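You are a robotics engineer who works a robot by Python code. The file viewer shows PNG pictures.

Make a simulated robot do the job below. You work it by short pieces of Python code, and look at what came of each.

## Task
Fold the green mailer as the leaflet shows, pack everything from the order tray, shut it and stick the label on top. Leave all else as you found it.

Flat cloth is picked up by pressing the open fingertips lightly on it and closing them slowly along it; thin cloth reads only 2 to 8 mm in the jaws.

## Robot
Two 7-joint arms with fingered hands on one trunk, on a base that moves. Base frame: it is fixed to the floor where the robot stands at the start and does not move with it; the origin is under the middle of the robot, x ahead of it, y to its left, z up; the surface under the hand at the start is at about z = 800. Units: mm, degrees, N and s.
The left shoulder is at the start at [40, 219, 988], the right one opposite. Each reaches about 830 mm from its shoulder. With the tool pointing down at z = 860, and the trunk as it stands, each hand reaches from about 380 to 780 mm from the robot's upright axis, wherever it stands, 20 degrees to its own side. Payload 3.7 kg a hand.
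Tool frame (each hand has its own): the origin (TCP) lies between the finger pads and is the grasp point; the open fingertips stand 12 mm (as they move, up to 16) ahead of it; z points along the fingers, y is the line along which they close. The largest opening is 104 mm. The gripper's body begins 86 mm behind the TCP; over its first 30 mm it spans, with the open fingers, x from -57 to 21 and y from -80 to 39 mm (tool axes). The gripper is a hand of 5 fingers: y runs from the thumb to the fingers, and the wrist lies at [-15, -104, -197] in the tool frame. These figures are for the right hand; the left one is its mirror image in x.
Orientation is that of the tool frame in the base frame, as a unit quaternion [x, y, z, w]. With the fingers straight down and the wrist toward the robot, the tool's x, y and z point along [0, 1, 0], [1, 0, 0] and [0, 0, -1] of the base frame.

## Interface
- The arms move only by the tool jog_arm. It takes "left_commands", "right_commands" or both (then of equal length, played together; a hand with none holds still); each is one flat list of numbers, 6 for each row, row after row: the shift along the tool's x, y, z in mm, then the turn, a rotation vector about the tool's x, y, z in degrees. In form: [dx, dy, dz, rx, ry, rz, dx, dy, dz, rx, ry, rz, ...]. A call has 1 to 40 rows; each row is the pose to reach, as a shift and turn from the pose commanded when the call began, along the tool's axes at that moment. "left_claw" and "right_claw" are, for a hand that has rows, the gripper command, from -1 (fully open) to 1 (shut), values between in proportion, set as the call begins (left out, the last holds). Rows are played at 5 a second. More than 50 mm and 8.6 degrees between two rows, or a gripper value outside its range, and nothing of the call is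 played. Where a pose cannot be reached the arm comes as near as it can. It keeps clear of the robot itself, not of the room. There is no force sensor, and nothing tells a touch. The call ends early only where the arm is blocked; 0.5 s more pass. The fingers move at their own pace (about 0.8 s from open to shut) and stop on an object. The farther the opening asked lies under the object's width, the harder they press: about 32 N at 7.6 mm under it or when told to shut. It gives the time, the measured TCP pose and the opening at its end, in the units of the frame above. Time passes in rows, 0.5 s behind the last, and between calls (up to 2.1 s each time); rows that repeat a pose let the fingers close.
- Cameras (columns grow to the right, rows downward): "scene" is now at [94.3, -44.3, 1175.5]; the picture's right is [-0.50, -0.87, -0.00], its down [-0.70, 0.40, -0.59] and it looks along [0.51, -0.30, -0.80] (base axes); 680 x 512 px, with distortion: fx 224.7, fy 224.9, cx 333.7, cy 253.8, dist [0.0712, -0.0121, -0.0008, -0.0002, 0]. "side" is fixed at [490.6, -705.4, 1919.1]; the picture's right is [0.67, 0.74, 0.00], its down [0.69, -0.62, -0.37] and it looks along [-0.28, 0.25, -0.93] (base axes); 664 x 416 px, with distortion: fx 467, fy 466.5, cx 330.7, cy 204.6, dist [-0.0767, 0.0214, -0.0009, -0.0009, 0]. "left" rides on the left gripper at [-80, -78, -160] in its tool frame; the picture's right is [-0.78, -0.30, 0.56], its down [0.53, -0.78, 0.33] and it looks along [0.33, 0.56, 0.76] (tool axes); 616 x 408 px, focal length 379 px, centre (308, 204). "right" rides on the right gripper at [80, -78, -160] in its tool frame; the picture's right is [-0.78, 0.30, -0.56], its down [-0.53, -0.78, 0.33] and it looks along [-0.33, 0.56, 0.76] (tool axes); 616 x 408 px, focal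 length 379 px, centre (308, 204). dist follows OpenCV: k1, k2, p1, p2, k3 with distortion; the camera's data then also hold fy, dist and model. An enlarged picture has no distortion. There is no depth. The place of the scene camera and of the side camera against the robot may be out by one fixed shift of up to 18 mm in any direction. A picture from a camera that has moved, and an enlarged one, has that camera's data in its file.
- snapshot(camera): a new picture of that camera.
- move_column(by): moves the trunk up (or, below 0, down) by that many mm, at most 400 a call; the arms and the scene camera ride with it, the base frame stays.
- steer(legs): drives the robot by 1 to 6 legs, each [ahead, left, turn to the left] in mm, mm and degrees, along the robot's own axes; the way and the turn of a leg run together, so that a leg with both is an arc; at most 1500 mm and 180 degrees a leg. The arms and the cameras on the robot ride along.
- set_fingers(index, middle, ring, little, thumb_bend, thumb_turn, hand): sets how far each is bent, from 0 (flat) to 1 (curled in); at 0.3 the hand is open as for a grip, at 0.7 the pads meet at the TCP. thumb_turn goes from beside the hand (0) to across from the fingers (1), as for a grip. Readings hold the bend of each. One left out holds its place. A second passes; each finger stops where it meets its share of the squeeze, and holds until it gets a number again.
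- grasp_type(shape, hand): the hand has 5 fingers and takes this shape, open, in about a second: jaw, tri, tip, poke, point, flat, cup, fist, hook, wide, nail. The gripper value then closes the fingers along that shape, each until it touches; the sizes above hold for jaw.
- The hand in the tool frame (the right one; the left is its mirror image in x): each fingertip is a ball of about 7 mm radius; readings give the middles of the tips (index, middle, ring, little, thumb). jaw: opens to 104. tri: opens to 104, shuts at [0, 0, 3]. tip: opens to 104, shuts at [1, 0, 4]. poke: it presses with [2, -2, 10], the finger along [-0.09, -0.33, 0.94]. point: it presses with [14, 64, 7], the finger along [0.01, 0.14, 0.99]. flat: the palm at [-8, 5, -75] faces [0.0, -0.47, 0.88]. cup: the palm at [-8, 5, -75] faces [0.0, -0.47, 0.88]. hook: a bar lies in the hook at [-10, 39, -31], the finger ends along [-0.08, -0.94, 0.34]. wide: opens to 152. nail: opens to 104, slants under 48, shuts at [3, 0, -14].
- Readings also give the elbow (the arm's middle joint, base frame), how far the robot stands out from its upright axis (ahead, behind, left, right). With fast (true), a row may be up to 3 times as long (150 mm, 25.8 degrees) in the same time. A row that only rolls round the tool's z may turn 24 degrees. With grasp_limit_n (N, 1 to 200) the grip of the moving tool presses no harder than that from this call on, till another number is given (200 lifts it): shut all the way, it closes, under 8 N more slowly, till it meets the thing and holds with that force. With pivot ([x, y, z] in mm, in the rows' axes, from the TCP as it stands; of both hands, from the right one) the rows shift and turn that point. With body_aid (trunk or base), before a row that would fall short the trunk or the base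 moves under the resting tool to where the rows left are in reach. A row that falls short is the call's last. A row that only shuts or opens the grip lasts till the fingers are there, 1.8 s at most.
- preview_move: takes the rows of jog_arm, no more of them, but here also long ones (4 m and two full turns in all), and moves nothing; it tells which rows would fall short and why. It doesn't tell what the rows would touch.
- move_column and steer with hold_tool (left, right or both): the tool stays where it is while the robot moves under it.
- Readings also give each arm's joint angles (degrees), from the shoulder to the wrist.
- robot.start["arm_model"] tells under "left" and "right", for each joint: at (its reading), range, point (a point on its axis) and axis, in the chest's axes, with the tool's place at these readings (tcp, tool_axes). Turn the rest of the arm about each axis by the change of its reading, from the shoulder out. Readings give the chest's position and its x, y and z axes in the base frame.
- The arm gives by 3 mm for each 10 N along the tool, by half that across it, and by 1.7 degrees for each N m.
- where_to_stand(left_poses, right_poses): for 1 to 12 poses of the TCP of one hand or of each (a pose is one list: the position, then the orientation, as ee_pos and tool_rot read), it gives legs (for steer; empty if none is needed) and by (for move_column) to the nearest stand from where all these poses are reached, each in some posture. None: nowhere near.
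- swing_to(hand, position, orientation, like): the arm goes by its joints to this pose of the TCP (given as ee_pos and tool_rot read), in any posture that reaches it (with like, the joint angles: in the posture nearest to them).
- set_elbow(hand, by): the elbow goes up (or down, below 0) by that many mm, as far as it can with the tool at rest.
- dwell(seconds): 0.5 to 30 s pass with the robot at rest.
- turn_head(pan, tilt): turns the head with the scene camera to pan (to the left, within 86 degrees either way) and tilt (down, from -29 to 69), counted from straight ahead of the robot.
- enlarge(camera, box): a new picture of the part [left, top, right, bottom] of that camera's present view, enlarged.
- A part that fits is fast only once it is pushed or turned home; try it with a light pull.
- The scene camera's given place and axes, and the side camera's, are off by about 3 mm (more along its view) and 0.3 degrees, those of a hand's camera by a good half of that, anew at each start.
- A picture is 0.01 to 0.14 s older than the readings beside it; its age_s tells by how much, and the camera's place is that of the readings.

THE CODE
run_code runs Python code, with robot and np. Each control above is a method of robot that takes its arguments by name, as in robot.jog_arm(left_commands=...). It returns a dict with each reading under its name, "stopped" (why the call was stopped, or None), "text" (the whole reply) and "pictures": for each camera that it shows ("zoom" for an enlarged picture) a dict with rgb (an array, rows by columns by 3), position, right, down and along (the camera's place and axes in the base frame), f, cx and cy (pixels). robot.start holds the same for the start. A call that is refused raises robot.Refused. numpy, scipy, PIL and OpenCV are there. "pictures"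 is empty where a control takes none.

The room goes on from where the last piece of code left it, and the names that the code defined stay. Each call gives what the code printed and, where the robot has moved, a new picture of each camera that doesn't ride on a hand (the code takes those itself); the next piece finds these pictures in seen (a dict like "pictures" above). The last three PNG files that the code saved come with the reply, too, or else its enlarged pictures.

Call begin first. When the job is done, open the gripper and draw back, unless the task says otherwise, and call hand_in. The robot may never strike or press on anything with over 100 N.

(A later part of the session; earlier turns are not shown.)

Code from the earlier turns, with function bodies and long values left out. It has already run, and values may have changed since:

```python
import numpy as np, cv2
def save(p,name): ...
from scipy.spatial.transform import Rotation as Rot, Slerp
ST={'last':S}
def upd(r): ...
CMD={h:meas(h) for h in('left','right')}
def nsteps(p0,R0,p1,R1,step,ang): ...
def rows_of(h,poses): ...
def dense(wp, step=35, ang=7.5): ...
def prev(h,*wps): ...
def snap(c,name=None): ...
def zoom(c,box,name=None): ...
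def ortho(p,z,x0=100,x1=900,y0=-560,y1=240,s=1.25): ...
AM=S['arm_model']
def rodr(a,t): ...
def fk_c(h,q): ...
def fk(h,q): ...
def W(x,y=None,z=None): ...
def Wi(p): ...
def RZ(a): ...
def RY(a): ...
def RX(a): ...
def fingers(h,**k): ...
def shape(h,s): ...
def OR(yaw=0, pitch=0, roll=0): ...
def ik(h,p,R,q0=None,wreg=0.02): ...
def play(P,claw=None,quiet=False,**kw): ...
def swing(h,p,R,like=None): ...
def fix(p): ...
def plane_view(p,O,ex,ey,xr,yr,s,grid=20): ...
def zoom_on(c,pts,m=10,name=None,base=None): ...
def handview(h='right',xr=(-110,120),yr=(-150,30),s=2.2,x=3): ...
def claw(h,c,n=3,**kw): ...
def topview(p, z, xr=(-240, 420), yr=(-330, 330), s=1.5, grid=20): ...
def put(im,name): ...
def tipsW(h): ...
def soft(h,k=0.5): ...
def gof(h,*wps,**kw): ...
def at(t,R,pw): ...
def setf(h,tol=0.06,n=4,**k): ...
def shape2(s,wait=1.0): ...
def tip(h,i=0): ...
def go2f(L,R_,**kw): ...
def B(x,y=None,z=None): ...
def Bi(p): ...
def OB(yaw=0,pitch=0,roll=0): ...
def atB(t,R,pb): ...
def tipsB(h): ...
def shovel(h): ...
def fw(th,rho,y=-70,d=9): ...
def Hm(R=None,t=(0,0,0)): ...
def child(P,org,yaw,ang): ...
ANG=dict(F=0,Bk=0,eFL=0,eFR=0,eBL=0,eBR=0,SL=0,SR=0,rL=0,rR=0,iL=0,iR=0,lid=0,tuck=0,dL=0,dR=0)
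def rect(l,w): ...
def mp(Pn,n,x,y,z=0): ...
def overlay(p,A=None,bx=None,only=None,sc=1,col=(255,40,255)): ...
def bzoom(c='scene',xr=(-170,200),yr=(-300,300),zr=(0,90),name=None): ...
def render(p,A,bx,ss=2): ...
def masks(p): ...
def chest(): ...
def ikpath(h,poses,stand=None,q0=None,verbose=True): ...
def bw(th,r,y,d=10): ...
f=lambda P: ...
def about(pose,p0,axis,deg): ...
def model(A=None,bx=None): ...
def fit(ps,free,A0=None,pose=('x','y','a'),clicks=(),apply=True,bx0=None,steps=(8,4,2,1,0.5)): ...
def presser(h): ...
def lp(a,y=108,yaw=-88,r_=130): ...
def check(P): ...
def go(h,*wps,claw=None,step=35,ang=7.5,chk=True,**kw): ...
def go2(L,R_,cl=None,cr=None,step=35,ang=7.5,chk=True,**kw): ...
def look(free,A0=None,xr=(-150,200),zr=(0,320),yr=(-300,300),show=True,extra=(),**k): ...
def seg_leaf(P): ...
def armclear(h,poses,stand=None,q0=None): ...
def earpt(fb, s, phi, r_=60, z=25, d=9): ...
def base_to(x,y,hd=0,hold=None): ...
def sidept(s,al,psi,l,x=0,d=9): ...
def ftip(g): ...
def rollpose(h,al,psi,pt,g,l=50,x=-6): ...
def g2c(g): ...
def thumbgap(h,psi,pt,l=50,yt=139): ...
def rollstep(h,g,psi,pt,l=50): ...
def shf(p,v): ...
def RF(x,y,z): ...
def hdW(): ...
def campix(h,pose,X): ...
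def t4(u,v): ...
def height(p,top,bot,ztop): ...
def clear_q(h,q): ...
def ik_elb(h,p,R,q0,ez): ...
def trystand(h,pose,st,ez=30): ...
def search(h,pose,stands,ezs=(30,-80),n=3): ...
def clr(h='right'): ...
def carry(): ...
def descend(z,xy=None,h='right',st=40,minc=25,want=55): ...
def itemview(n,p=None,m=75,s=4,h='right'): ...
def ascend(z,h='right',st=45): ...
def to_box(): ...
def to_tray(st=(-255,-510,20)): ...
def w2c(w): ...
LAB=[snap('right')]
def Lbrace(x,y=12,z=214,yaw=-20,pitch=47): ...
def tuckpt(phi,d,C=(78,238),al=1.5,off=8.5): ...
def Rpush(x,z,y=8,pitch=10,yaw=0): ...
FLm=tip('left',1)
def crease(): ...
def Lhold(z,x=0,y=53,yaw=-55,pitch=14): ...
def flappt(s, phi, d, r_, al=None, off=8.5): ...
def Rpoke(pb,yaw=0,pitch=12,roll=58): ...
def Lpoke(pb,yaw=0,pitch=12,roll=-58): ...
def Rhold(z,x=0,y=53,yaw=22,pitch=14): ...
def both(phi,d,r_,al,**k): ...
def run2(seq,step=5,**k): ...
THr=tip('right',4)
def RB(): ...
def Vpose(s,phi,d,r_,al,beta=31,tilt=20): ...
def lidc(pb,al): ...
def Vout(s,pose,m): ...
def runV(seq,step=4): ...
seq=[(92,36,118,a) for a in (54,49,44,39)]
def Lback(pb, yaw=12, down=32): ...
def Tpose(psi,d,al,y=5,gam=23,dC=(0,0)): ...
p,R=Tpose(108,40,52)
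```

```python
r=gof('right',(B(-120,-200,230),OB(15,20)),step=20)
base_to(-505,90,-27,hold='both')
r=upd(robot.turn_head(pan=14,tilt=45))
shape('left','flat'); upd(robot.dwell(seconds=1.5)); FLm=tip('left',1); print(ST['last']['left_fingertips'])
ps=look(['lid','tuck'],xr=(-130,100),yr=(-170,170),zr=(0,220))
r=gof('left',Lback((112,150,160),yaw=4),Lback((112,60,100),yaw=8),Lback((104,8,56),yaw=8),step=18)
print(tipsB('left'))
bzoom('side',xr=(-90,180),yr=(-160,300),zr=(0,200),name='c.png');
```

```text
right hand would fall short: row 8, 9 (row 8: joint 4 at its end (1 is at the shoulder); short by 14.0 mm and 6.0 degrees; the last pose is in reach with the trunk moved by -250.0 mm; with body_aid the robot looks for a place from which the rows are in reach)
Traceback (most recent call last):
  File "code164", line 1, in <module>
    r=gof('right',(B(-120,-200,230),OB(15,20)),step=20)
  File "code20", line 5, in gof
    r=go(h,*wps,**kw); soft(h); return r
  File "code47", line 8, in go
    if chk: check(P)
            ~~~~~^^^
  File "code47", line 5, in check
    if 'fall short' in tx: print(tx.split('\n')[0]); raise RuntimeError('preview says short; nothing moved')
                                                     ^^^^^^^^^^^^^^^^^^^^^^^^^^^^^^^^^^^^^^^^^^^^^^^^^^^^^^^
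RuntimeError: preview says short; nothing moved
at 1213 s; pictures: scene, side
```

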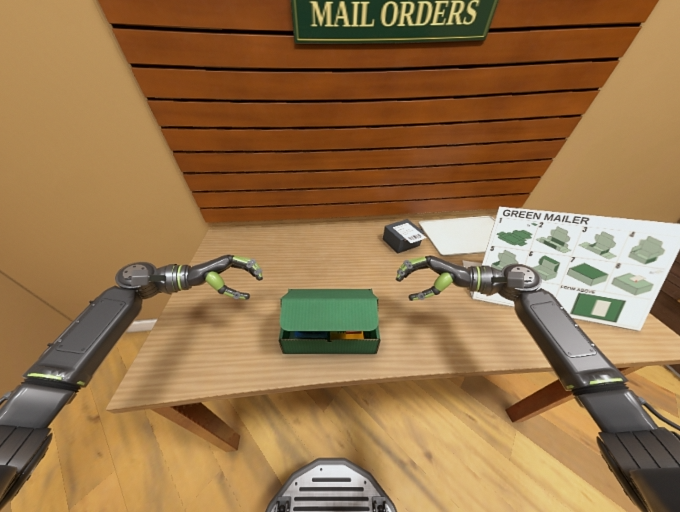

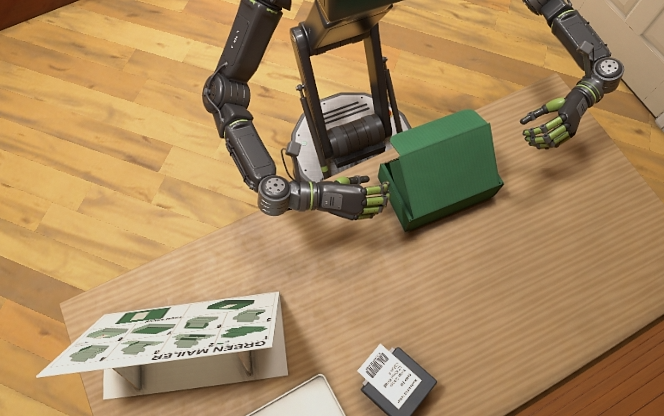

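```python
r=gof('right',(B(-50,-200,215),OB(55,10,10)),step=20)
base_to(-505,90,-27,hold='both')
r=upd(robot.turn_head(pan=14,tilt=45))
shape('left','flat'); upd(robot.dwell(seconds=1.5)); FLm=tip('left',1); print(ST['last']['left_fingertips'])
ps=look(['lid','tuck'],xr=(-130,100),yr=(-170,170),zr=(0,220))
r=gof('left',Lback((112,150,160),yaw=4),Lback((112,60,100),yaw=8),Lback((104,8,56),yaw=8),step=18)
print(tipsB('left'))
bzoom('side',xr=(-90,180),yr=(-160,300),zr=(0,200),name='c.png');
```

```text
right W [-125.3 -206.2  214.1] err [-0.8 -0.8 -0.9] rot err 0.2 w 36.1 elb [-429.8 -465.   287.1] q [ 31  57 -23 115  90 -69 -14]
base W [-503.7   91.5] -27.2 None []
[[-12.2, 96.0, -24.5], [11.5, 106.4, -20.0], [33.0, 98.4, -24.7], [55.6, 75.4, -36.4], [-41.0, 55.9, -46.6]]
fit {'x': -55.5, 'y': -11.0, 'a': -5.1} {'lid': 50.5, 'tuck': 59.5} cost 5039
left W [-16.   60.2 103.8] err [ 0.3 -0.1 -0.7] rot err 0.2 w 0.0 elb [-133.2  364.9  241.8] q [ 38  40 -37  64 111 -85   6]
[[101.    4.9  81.2]
 [104.1   7.7  55.3]
 [105.8  26.9  42. ]
 [106.2  60.7  36.3]
 [ 99.8  28.3 129.8]]
at 1228 s; pictures: scene, side, a.png, b.png, c.png
```

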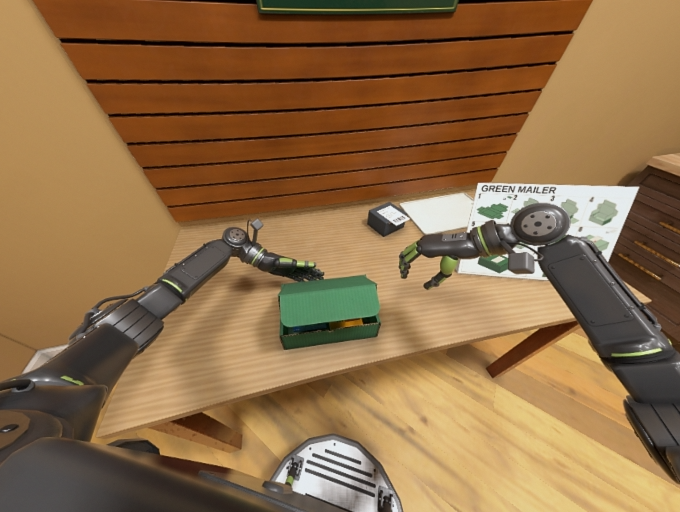

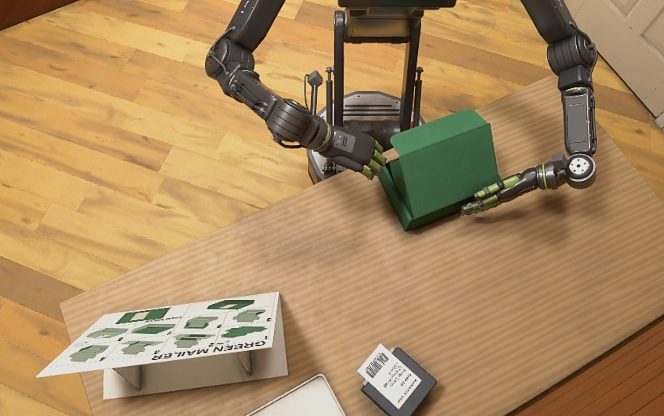

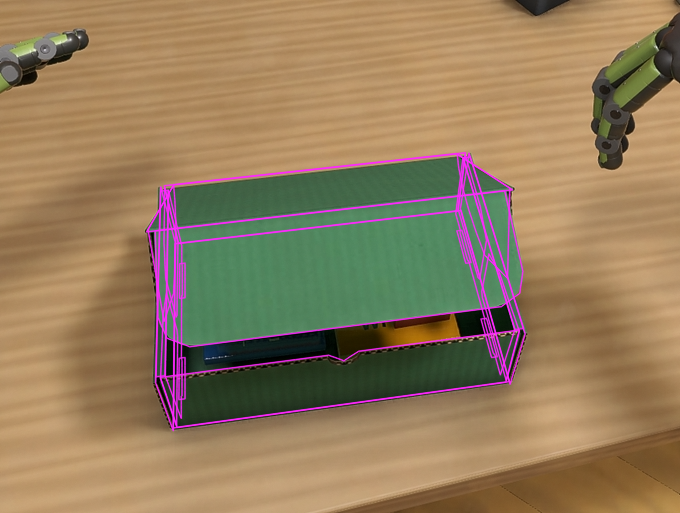

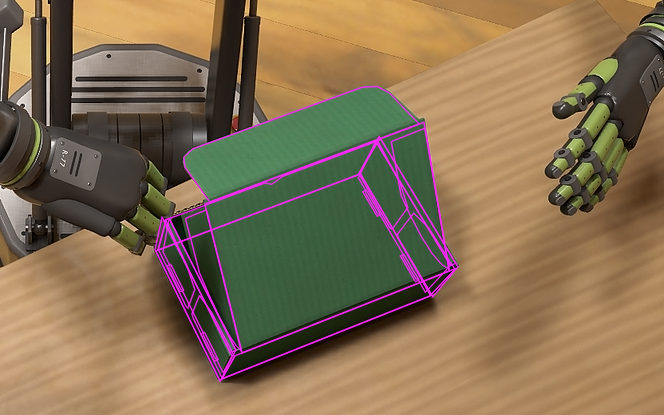

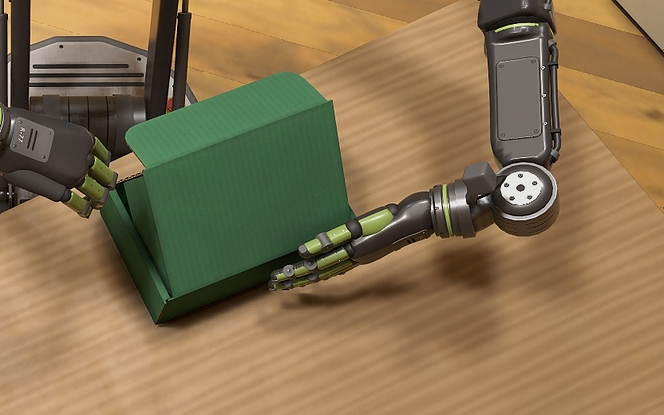

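```python
r=gof('left',Lback((102,8,48),yaw=8),Lback((95,8,48),yaw=8),step=4); print(tipsB('left'))
r=claw('right',w2c(39),n=4); THr=tip('right',4); print(r['right_fingertips'])
al0=ANG['Bk']+ANG['lid']-90
T0=Tpose(40,46,al0,y=8)
r=gof('right',(B(-60,-120,250),OB(30,15,0)),shf(T0,np.array([0,0,35.])),step=18)
r=gof('right',T0,step=8)
print(np.array([lidc(t,al0) for t in tipsB('right')]).round(1))
ps=look(['lid','tuck'],xr=(-130,100),yr=(-170,170),zr=(0,220),extra=('right',))
```

```text
left W [-25.5  61.7  97.7] err [-0.3  0.6  1.2] rot err 0.2 w 0.0 elb [-138.3  370.7  237.4] q [ 36  41 -36  66 111 -84   6]
[[ 91.5   5.6  75.3]
 [ 94.6   8.4  49.4]
 [ 96.4  27.6  36. ]
 [ 96.7  61.4  30.3]
 [ 90.1  29.  123.9]]
[[5.9, 26.0, 3.6], [-10.8, 25.5, 3.9], [-28.0, 27.1, 0.1], [-42.1, 29.3, -11.4], [0.0, -27.2, 2.9]]
right W [-112.2   -0.7  245.4] err [ 0.2 -2.8  1. ] rot err 0.1 w 36.1 elb [-371.3 -220.7  201.8] q [  42    2  -67  127   -7 -100   50]
right W [-112.1    2.4  209.4] err [0.3 0.3 0. ] rot err 0.2 w 36.1 elb [-392.9 -224.4  187.1] q [ 39   5 -70 126 -11 -94  52]
[[178.  -25.8  14.2]
 [178.  -25.3  -2.5]
 [180.9 -28.3 -19.7]
 [190.6 -34.8 -33.7]
 [199.6  22.9   8.2]]
fit {'x': -55.5, 'y': -11.0, 'a': -5.35} {'lid': 51.0, 'tuck': 58.5} cost 8764
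at 1235 s; pictures: scene, side, a.png, b.png, c.png
```

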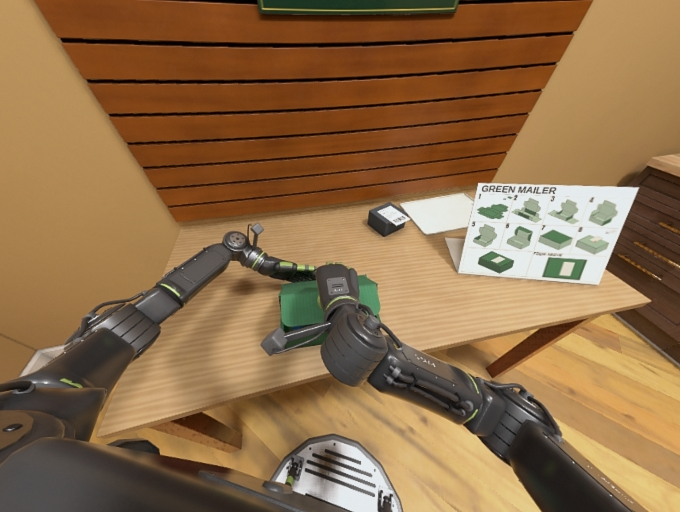

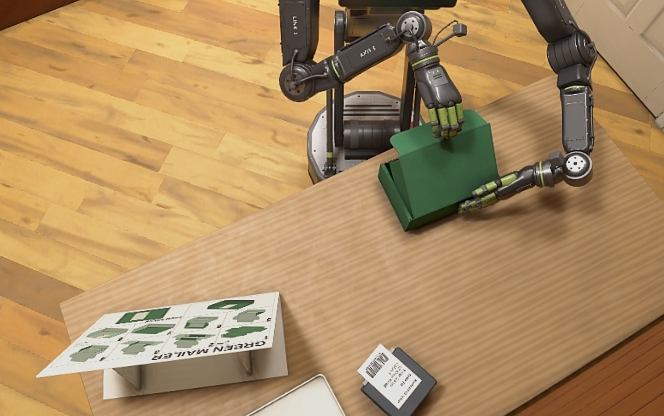

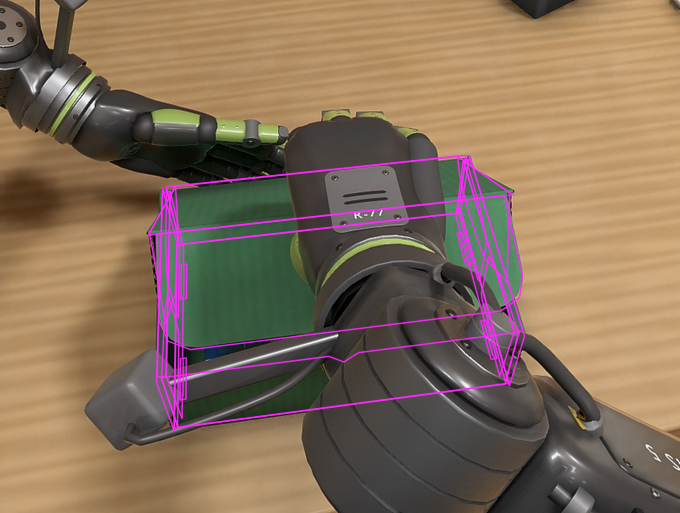

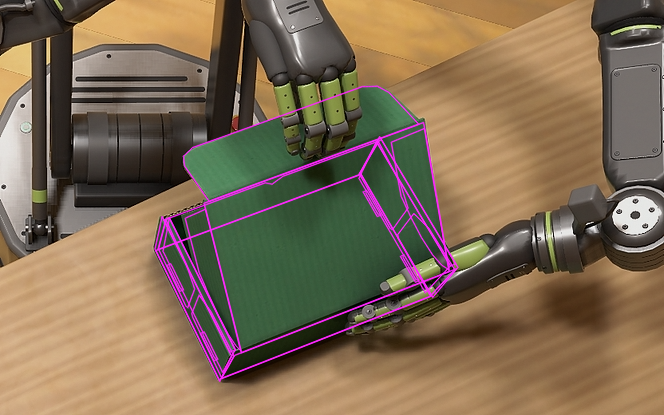

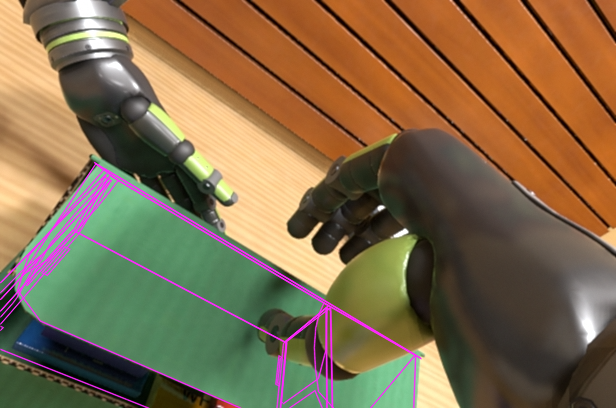

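```python
r=go('right',*[Tpose(ps_,d,a,y=8) for ps_,d,a in [(56,45,49),(68,44,50),(80,43,50.5),(90,42,51),(98,41,51)]],step=4)
print(np.array([lidc(t,51) for t in tipsB('right')]).round(1)[[0,1,4]]); print(tipsB('left')[:2])
ps=look(['lid','tuck'],A0={'tuck':90,'lid':54},xr=(-130,100),yr=(-170,170),zr=(0,220),extra=('right',))
```

```text
right W [-100.4    1.3  165. ] err [-0.3  0.1  0.4] rot err 0.5 w 38.3 elb [-415.5 -232.8  178.2] q [ 35   8 -74 120 -17 -85  57]
[[140.5  -6.9  13.9]
 [140.5  -6.3  -2.8]
 [162.8  42.5   6.8]]
[[94.   6.8 74.9]
 [95.   9.1 49.1]]
fit {'x': -51.5, 'y': -11.0, 'a': -4.6} {'lid': 56.0, 'tuck': 89.0} cost 7501
at 1239 s; pictures: scene, side, a.png, b.png, c.png
```

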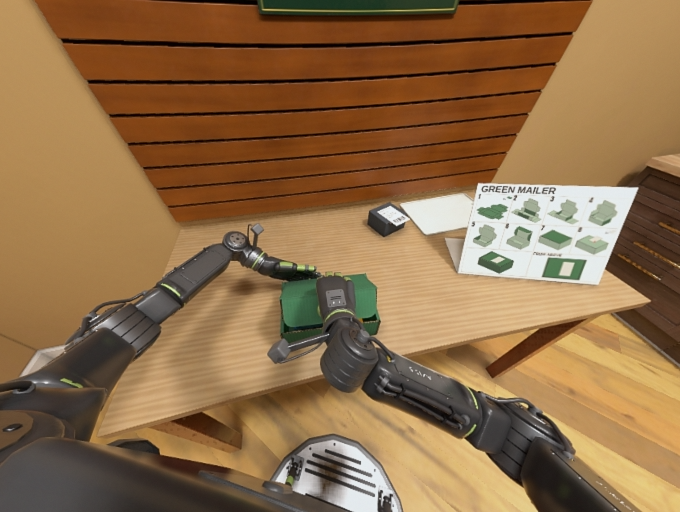

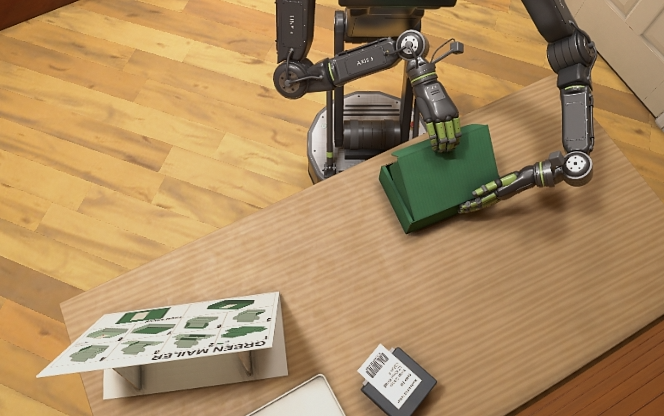

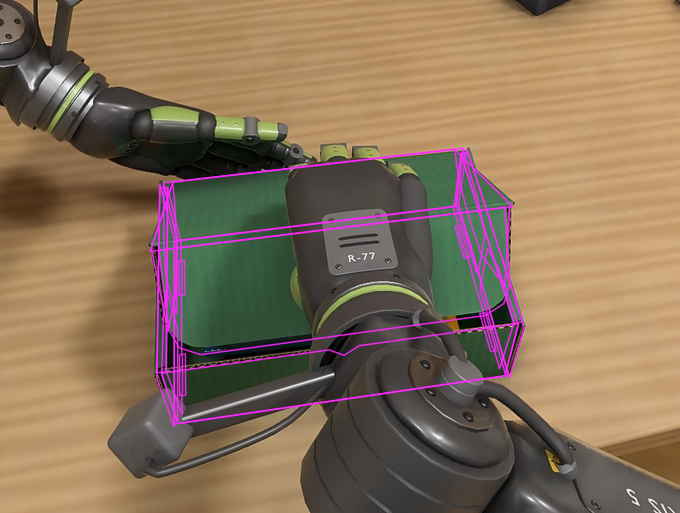

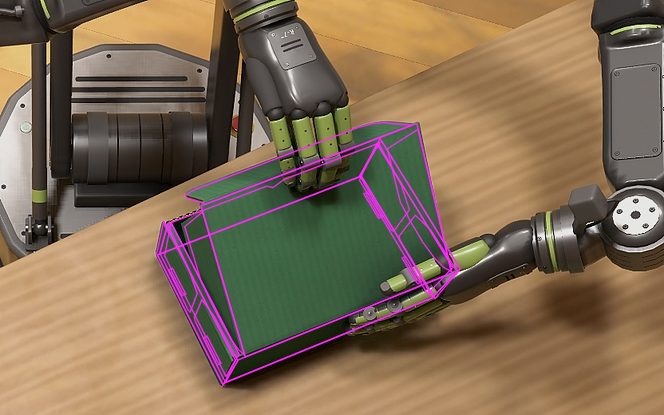

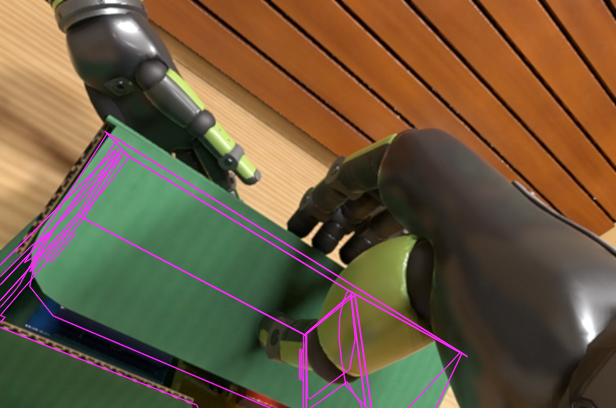

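```python
r=go('right',*[Tpose(ps_,d,a,y=8) for ps_,d,a in [(100,41,51.5),(106,40,52),(110,40,52.5)]],step=3)
print(np.array([lidc(t,52.5) for t in tipsB('right')]).round(1)[[0,1,4]]); print(tipsB('left')[:2])
ps=look(['lid','tuck'],A0={'tuck':106,'lid':54.5},xr=(-130,100),yr=(-170,170),zr=(0,220),extra=('right',))
def tipxz():
    Pn=model(); return Bi(mp(Pn,'tuck',72.5,0,0)), Bi(mp(Pn,'F',77.5,50,0))
print(tipxz())
```

```text
right W [-92.   -0.5 158.9] err [-1.  -0.7  1.8] rot err 0.4 w 37.2 elb [-417.5 -242.3  176.5] q [ 36  10 -75 118 -18 -81  60]
[[133.5  -9.   13.1]
 [133.4  -8.4  -3.6]
 [155.1  39.5   7. ]]
[[89.9  5.3 75.8]
 [92.3  7.7 50.5]]
fit {'x': -49.0, 'y': -12.0, 'a': -5.1} {'lid': 56.5, 'tuck': 117.0} cost 8093
(array([-56.4,  -0. , 100.6]), array([-79., -50.,  79.]))
at 1240 s; pictures: scene, side, a.png, b.png, c.png
```

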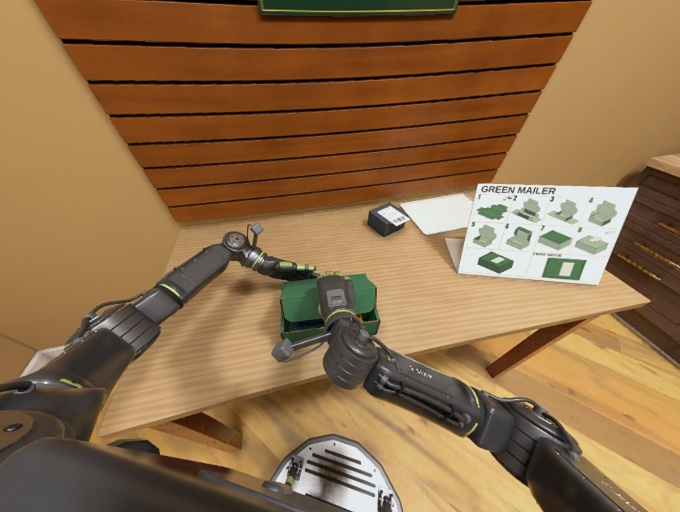

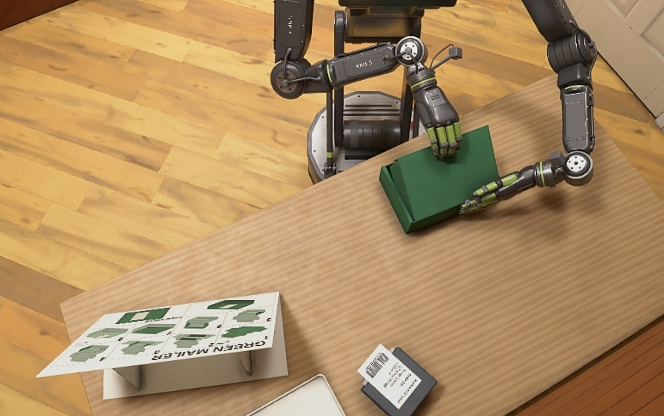

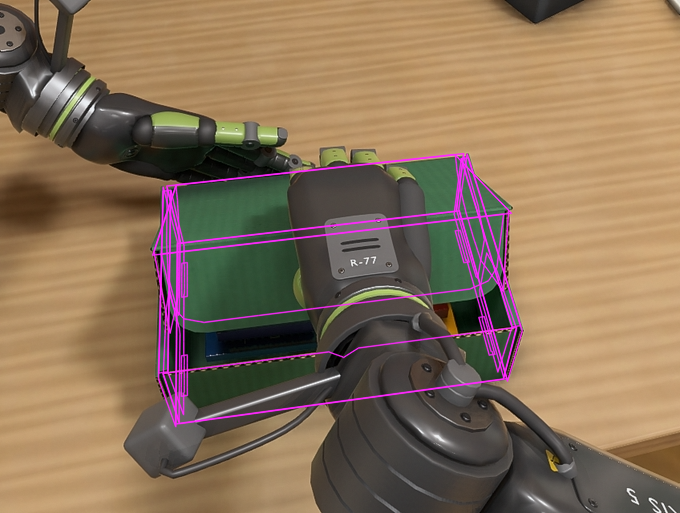

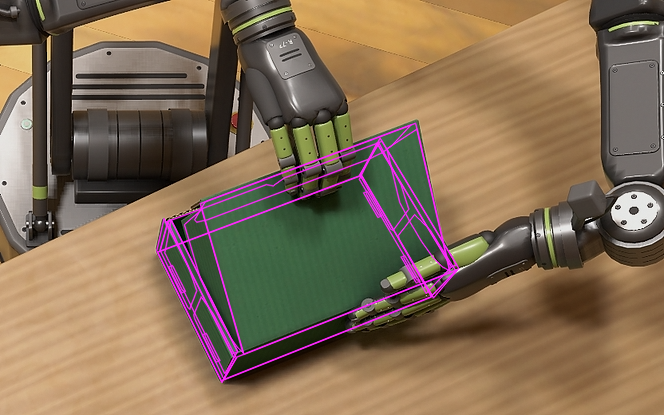

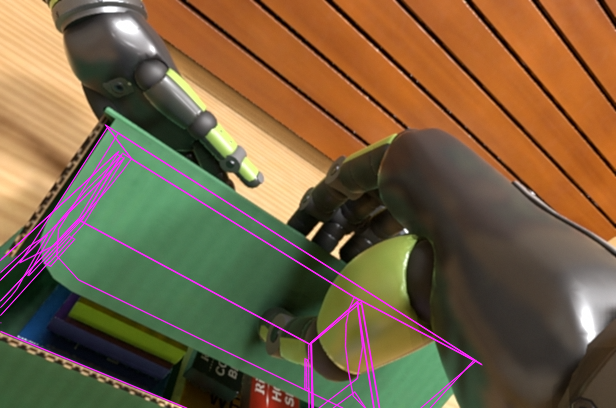

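```python
Hh=B(83,0,80); ax=RB().apply([0,-1,0])
P0=CMD['right']
wp=[shf(about(P0,Hh,ax,a),RB().apply([-1.2*min(a/8,1),0,0])) for a in (4,8,11,14,16.5)]
r=go('right',*wp,step=4,ang=2)
print(tipsB('right')[[0,1,4]]); print(tipsB('left')[:2])
ps=look(['lid'],A0={'tuck':106,'lid':70},xr=(-130,100),yr=(-170,170),zr=(0,180),show=False); save(ps[0],'a.png'); save(ps[1],'b.png'); snap('right','c.png');
```

```text
right W [-109.8    2.1  120.2] err [-1.   0.3  2. ] rot err 0.3 w 38.4 elb [-478.6 -249.5  153.6] q [ 27  16 -84 113 -50 -68  77]
[[-41.8  15.  136.7]
 [-40.9  -1.2 137.2]
 [-78.5   8.2  98.6]]
[[86.8  6.5 75.9]
 [88.9  9.3 51.2]]
fit {'x': -48.5, 'y': -12.0, 'a': -5.6} {'lid': 72.0} cost 6006
at 1243 s; pictures: scene, side, a.png, b.png, c.png
```

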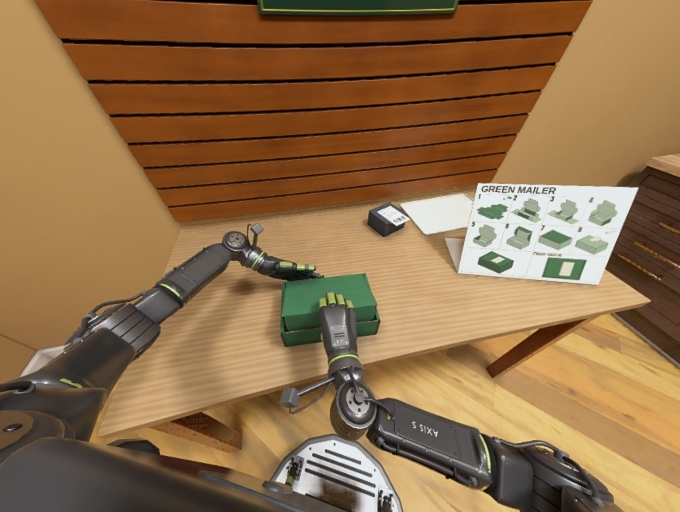

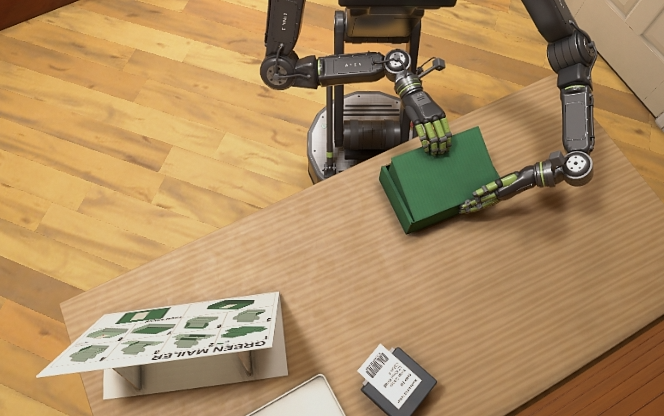

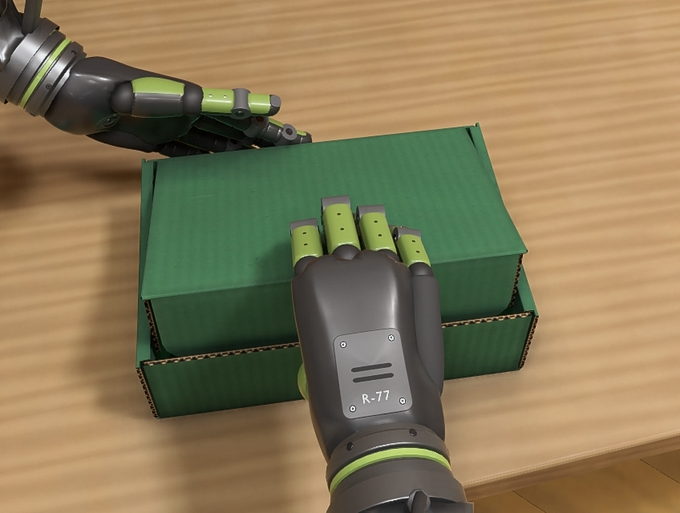

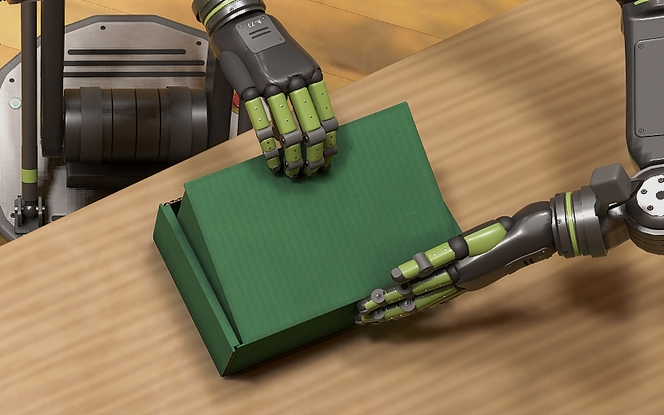

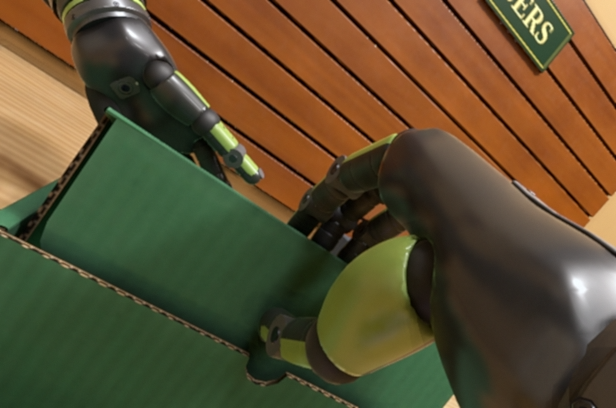

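```python
r=fingers('right',thumb_bend=0.33); print(r['right_fingertips'],r['right_bend'])
r=gof('left',shf(CMD['left'],RB().apply([16,0,4])),step=5)
ps=look(['lid'],A0={'tuck':104},xr=(-130,100),yr=(-170,170),zr=(0,180),show=False)
FM=tip('right',1); t=tipsB('right')[1]; print(t,lidc(t,70))
def Fpress(al,r_=128,pitch=30,y=None,off=8.5):
    a=np.radians(al); e=np.array([-np.sin(a),0,np.cos(a)]); n=np.array([-np.cos(a),0,-np.sin(a)])
    return atB(FM,OB(0,pitch),np.array([83.,t[1] if y is None else y,80])+r_*e-off*n)
r0=lidc(t,70)[0]
r=go('right',*[Fpress(a,r0,pi) for a,pi in [(72,42),(76,36),(80,30),(84,27)]],step=4,ang=3)
print(tipsB('right')[[0,1,4]])
ps=look(['lid'],A0={'tuck':95,'lid':84},xr=(-130,100),yr=(-170,170),zr=(0,150),show=False); save(ps[0],'a.png'); save(ps[1],'b.png'); snap('right','c.png');
```

```text
[[6.3, 25.3, 3.8], [-10.1, 26.7, 3.2], [-26.6, 23.7, -0.3], [-42.0, 22.7, -12.1], [-4.9, -54.5, 2.5]] [0.56, 0.56, 0.57, 0.59, 0.34, 1.0]
left W [-10.6  59.2 100.2] err [-1.1 -0.7 -0.9] rot err 0.1 w 95.9 elb [-128.9  351.8  243.9] q [ 39  39 -37  60 110 -86   4]
fit {'x': -53.5, 'y': -11.0, 'a': -4.85} {'lid': 72.5} cost 5392
[-36.1  -1.1 135. ] [131.4 -10.7  -1.1]
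right W [-123.5    4.8   95.3] err [1.  0.7 2.4] rot err 0.4 w 66.1 elb [-459.3 -238.7  157.4] q [ 29  13 -80 116 -26 -77  64]
[[ -47.1   15.1  103.7]
 [ -44.3   -0.3  105. ]
 [-118.4    4.7   68.1]]
fit {'x': -51.5, 'y': -11.5, 'a': -4.97} {'lid': 80.0} cost 5244
at 1249 s; pictures: scene, side, a.png, b.png, c.png
```

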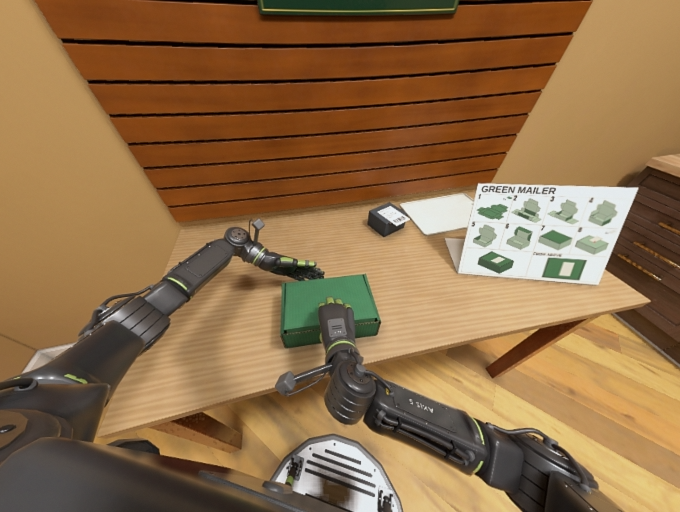

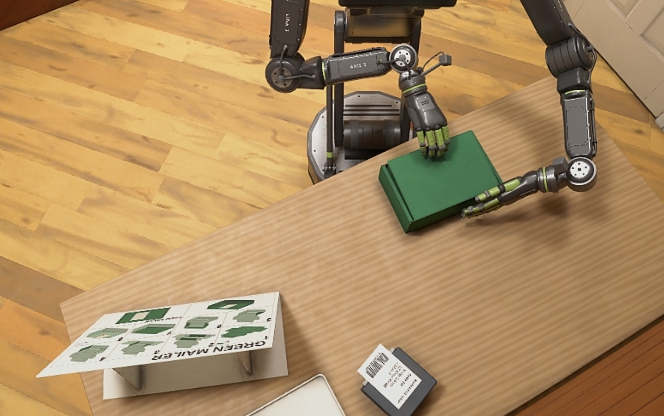

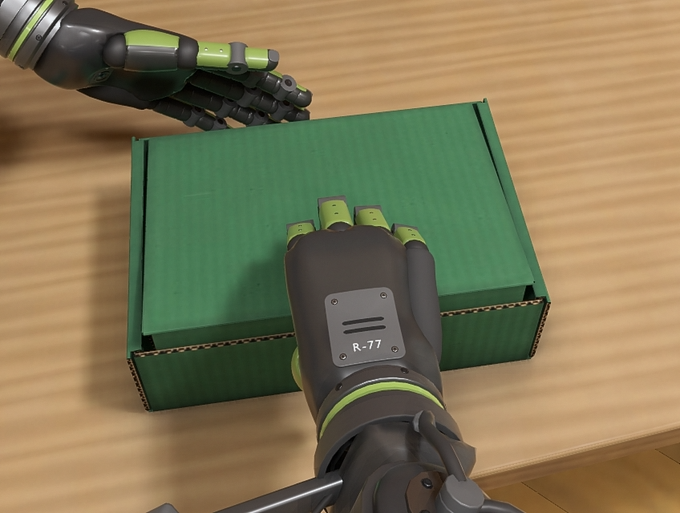

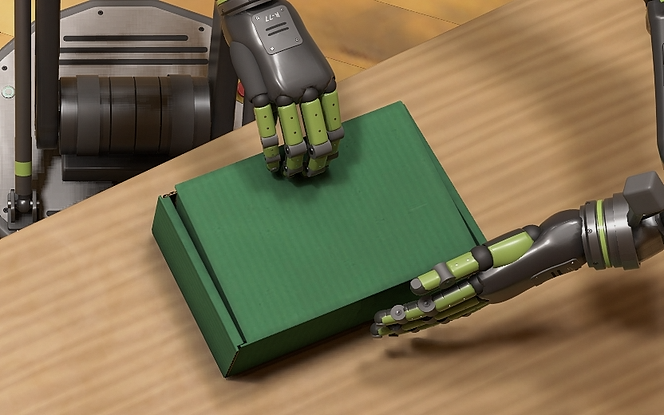

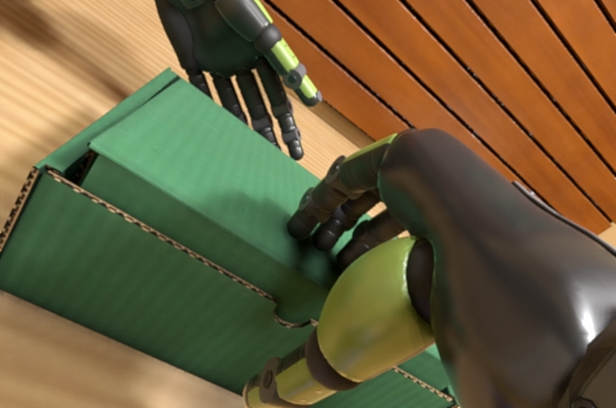

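```python
r=go('right',*[Fpress(a,r0,26) for a in (87,90)],step=3,ang=3); print(tipsB('right')[[0,1,4]])
r=go('right',*[Fpress(a,r0,26) for a in (92,93.5)],step=2,ang=3); print(tipsB('right')[[0,1,4]])
upd(robot.dwell(seconds=4)); print(tipsB('right')[[0,1,4]])
snap('right','a.png')
r=gof('right',*[Fpress(a,r0,26) for a in (90,86,80)],step=3,ang=3)
r=gof('right',shf(CMD['right'],RB().apply([-10,0,25])),step=8)
snap('right','b.png')
bzoom('scene',xr=(-100,100),yr=(-150,150),zr=(0,110),name='c.png');
```

```text
right W [-124.     5.    80.7] err [0.2 1.1 1. ] rot err 0.2 w 66.0 elb [-460.9 -243.   154.8] q [ 28  13 -80 114 -26 -75  65]
[[ -49.8   16.3   88.1]
 [ -48.3    0.3   89.9]
 [-121.5    5.1   54.4]]
right W [-124.3    5.1   76.5] err [0.2 1.2 4.9] rot err 0.7 w 66.3 elb [-463.  -238.9  151.5] q [ 28  13 -80 113 -27 -74  66]
[[ -48.9   16.8   84.7]
 [ -47.3   -0.1   86.4]
 [-121.5    5.2   49.8]]
[[ -48.9   16.8   84.7]
 [ -47.3   -0.1   86.5]
 [-121.4    5.3   49.5]]
right W [-119.4    3.1  102.1] err [ 1.4 -0.5 -0.3] rot err 0.2 w 65.7 elb [-450.1 -234.7  158.4] q [ 30  12 -78 117 -23 -78  63]
right W [-130.6    3.9  128.1] err [-0.5 -0.4  0.9] rot err 0.1 w 65.7 elb [-447.2 -238.3  162.8] q [ 30  12 -78 122 -22 -83  60]
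at 1259 s; pictures: scene, side, a.png, b.png, c.png
```

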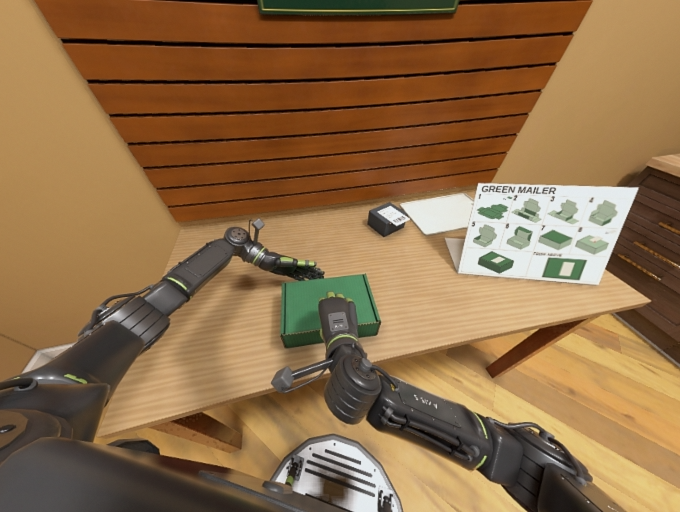

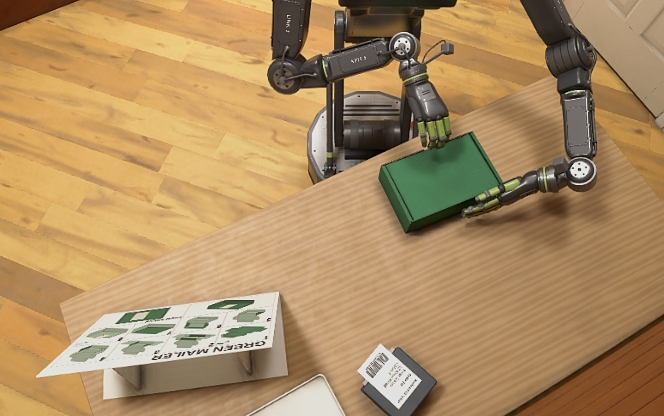

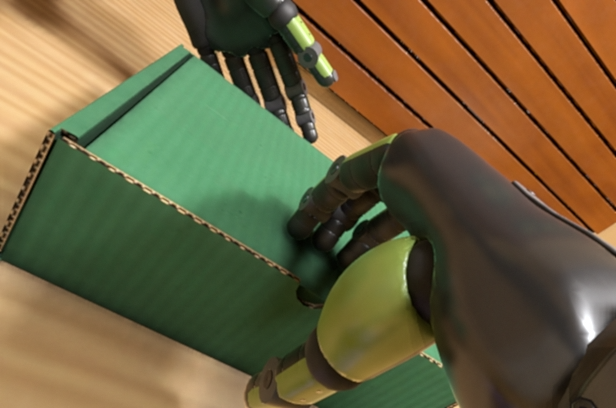

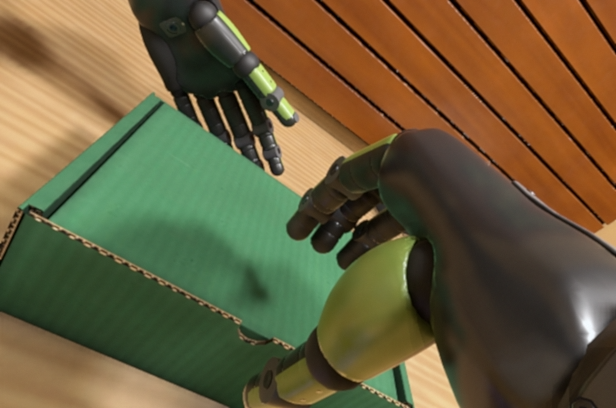

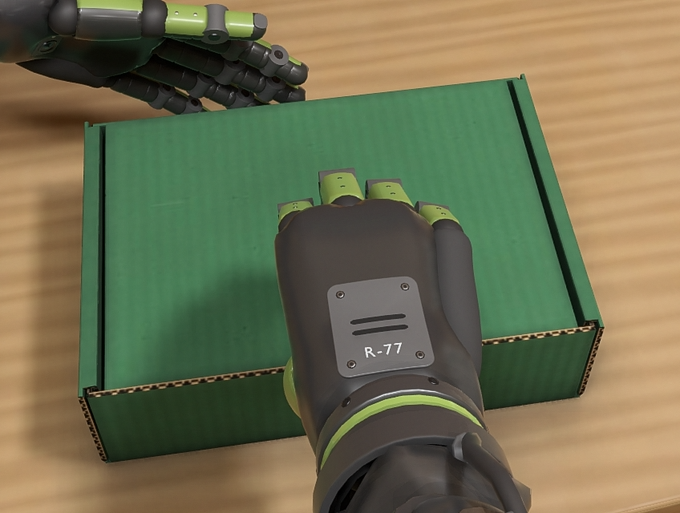

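```python
r=gof('left',shf(CMD['left'],RB().apply([10,10,60])),Lback((90,170,200),yaw=-5),step=18)
r=gof('right',(B(-50,-10,200),OB(0,25)),step=18)
r=gof('right',(B(-60,-130,180),OB(15,40)),step=18)
ANG.update(tuck=90,lid=92)
r=upd(robot.turn_head(pan=-25,tilt=35))
pts=np.array([[142,-544,262],[10,-936,260],[8,-490,5],[-134,-885,5]],float)
LF=zoom_on('scene',np.array([W(*x) for x in pts]),m=3,name='a.png')
TL,TR,BL,BR=pts
sub=[BL+(BR-BL)*u+(TL-BL)*v for u in (0.48,1.02) for v in (0,0.62)]
LF2=zoom_on('scene',np.array([W(*x) for x in sub]),m=2,name='b.png')
dp=np.array([W(230,-260,0),W(420,-260,70),W(420,-440,70),W(230,-440,0),W(230,-440,80)])
LAB.append(zoom_on('scene',dp,m=3,name='c.png')); LAB.append(zoom_on('side',dp,m=3))
```

```text
left W [-27.6 206.4 250. ] err [-0.7  0.5  1.5] rot err 0.3 w 95.9 elb [-196.   518.7  350.7] q [ 15  75 -15  90 134 -79  16]
right W [-103.   -16.7  199.2] err [-0.8  0.4 -0.8] rot err 0.3 w 65.7 elb [-403.1 -242.5  188.7] q [ 39   9 -68 124  -8 -90  53]
right W [-124.3 -136.   180.7] err [-1.8 -0.2  0.7] rot err 0.3 w 65.7 elb [-552.6 -369.2  228.9] q [ 30  45 -60 129  -8 -39  57]
at 1267 s; pictures: scene, side, a.png, b.png, c.png
```

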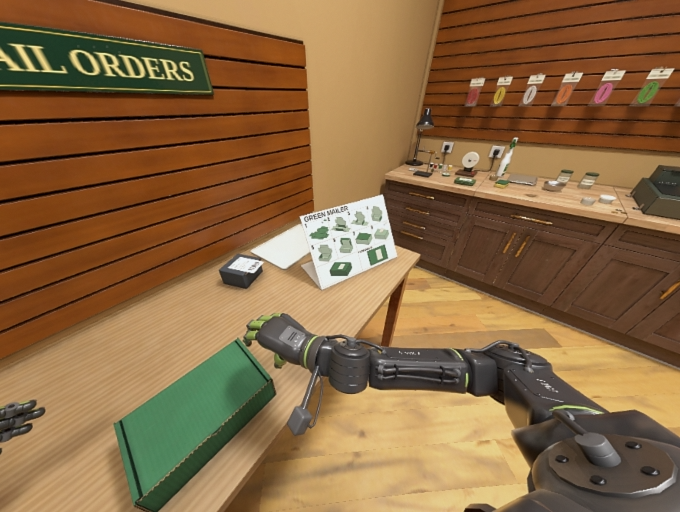

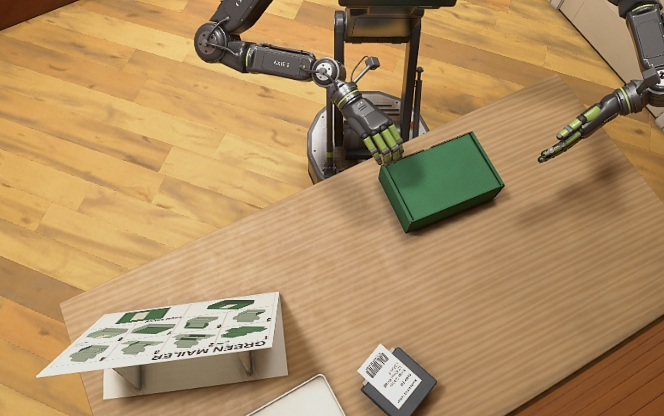

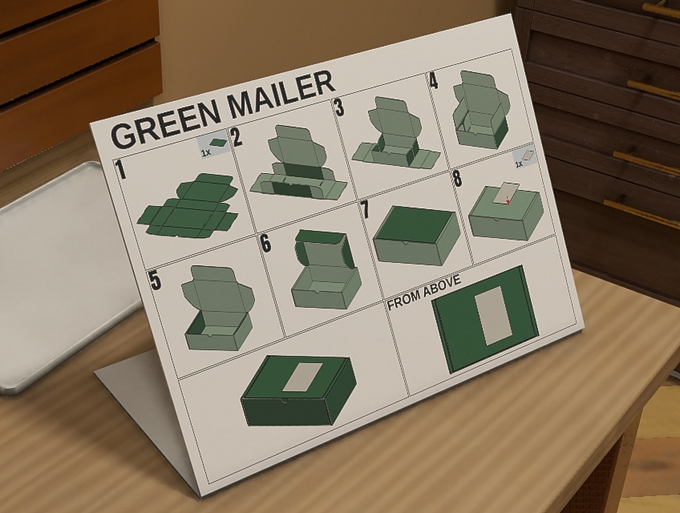

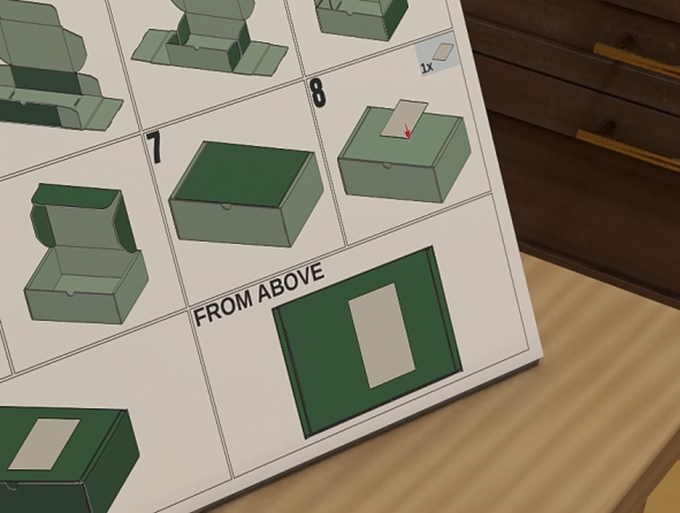

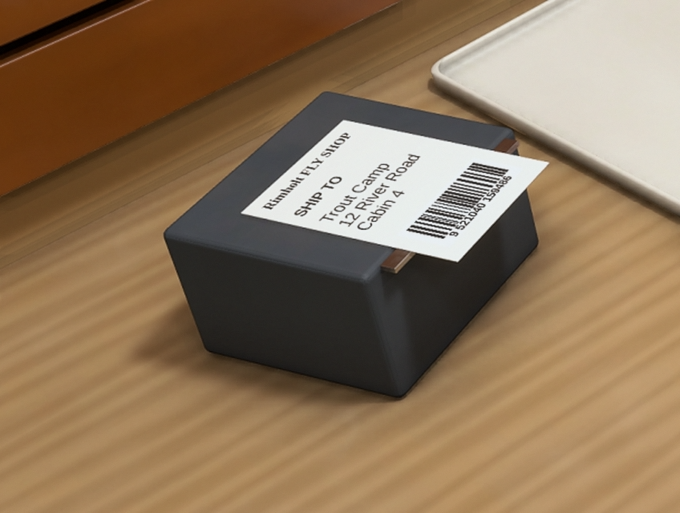

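```python
Hm_=cv2.getPerspectiveTransform(np.float32([[272,309],[432,246],[463,371],[305,439]]),np.float32([[83,129.3],[83,-129.3],[-83,-129.3],[-83,129.3]]))
q=cv2.perspectiveTransform(np.float32([[[349,300],[394,283],[415,370],[369,389]]]),Hm_)[0]; print(q.round(1),q.mean(0))
obs={'BL':[(250,169),(421,247),(241,213)],'BR':[(414,137),(321,377),(343,120)],'FR':[(470,333),(134,203),(549,162)],'FL':[(286,372),(235,79),(462,261)]}
def tri3(ps,uvs):
    A=np.zeros((3,3));b=np.zeros(3);L=[]
    for p,uv in zip(ps,uvs):
        d=np.array(p['along'])+np.array(p['right'])*(uv[0]-p['cx'])/p['f']+np.array(p['down'])*(uv[1]-p['cy'])/p['f']; d/=np.linalg.norm(d); M=np.eye(3)-np.outer(d,d); A+=M; b+=M@np.array(p['position']); L.append((M,np.array(p['position'])))
    x=np.linalg.solve(A,b); return Wi(x),[round(float(np.linalg.norm(M@(x-c))),1) for M,c in L]
LC={}
for k,v in obs.items(): LC[k],e=tri3([LAB[2],LAB[3],LAB[4]],v); print(k,LC[k].round(1),e)
for k,v in {'plateL':[(250,335),(292,96),(396,273)],'plateR':[(484,286),(157,257),(519,147)],'topFL':[(225,322),(316,95),(370,281)],'botFL':[(248,417),None,(403,399)]}.items():
    ii=[i for i in range(3) if v[i]]; print(k,*tri3([LAB[2+i] for i in ii],[v[i] for i in ii]))
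save(LAB[5],'a.png')
```

```text
[[ 57.9  15.4]
 [ 56.7 -57.7]
 [-57.2 -56.6]
 [-56.6  18.8]] [  0.2 -20. ]
BL [ 330.3 -305.4   77.4] [0.6, 0.4, 0.4]
BR [ 356.8 -375.8   77.6] [0.8, 0.5, 0.6]
FR [ 250.9 -416.1   77.2] [1.2, 0.7, 0.8]
FL [ 223.4 -345.8   77.7] [0.8, 1.0, 1.3]
plateL [ 243.  -325.2   73.9] [0.7, 1.2, 1.0]
plateR [ 277.2 -417.9   73.5] [0.5, 0.6, 0.3]
topFL [ 247.7 -314.4   74.4] [0.8, 1.2, 1.6]
botFL [ 246.1 -314.2    5.3] [0.4, 0.4]
at 1267 s; pictures: a.png
```

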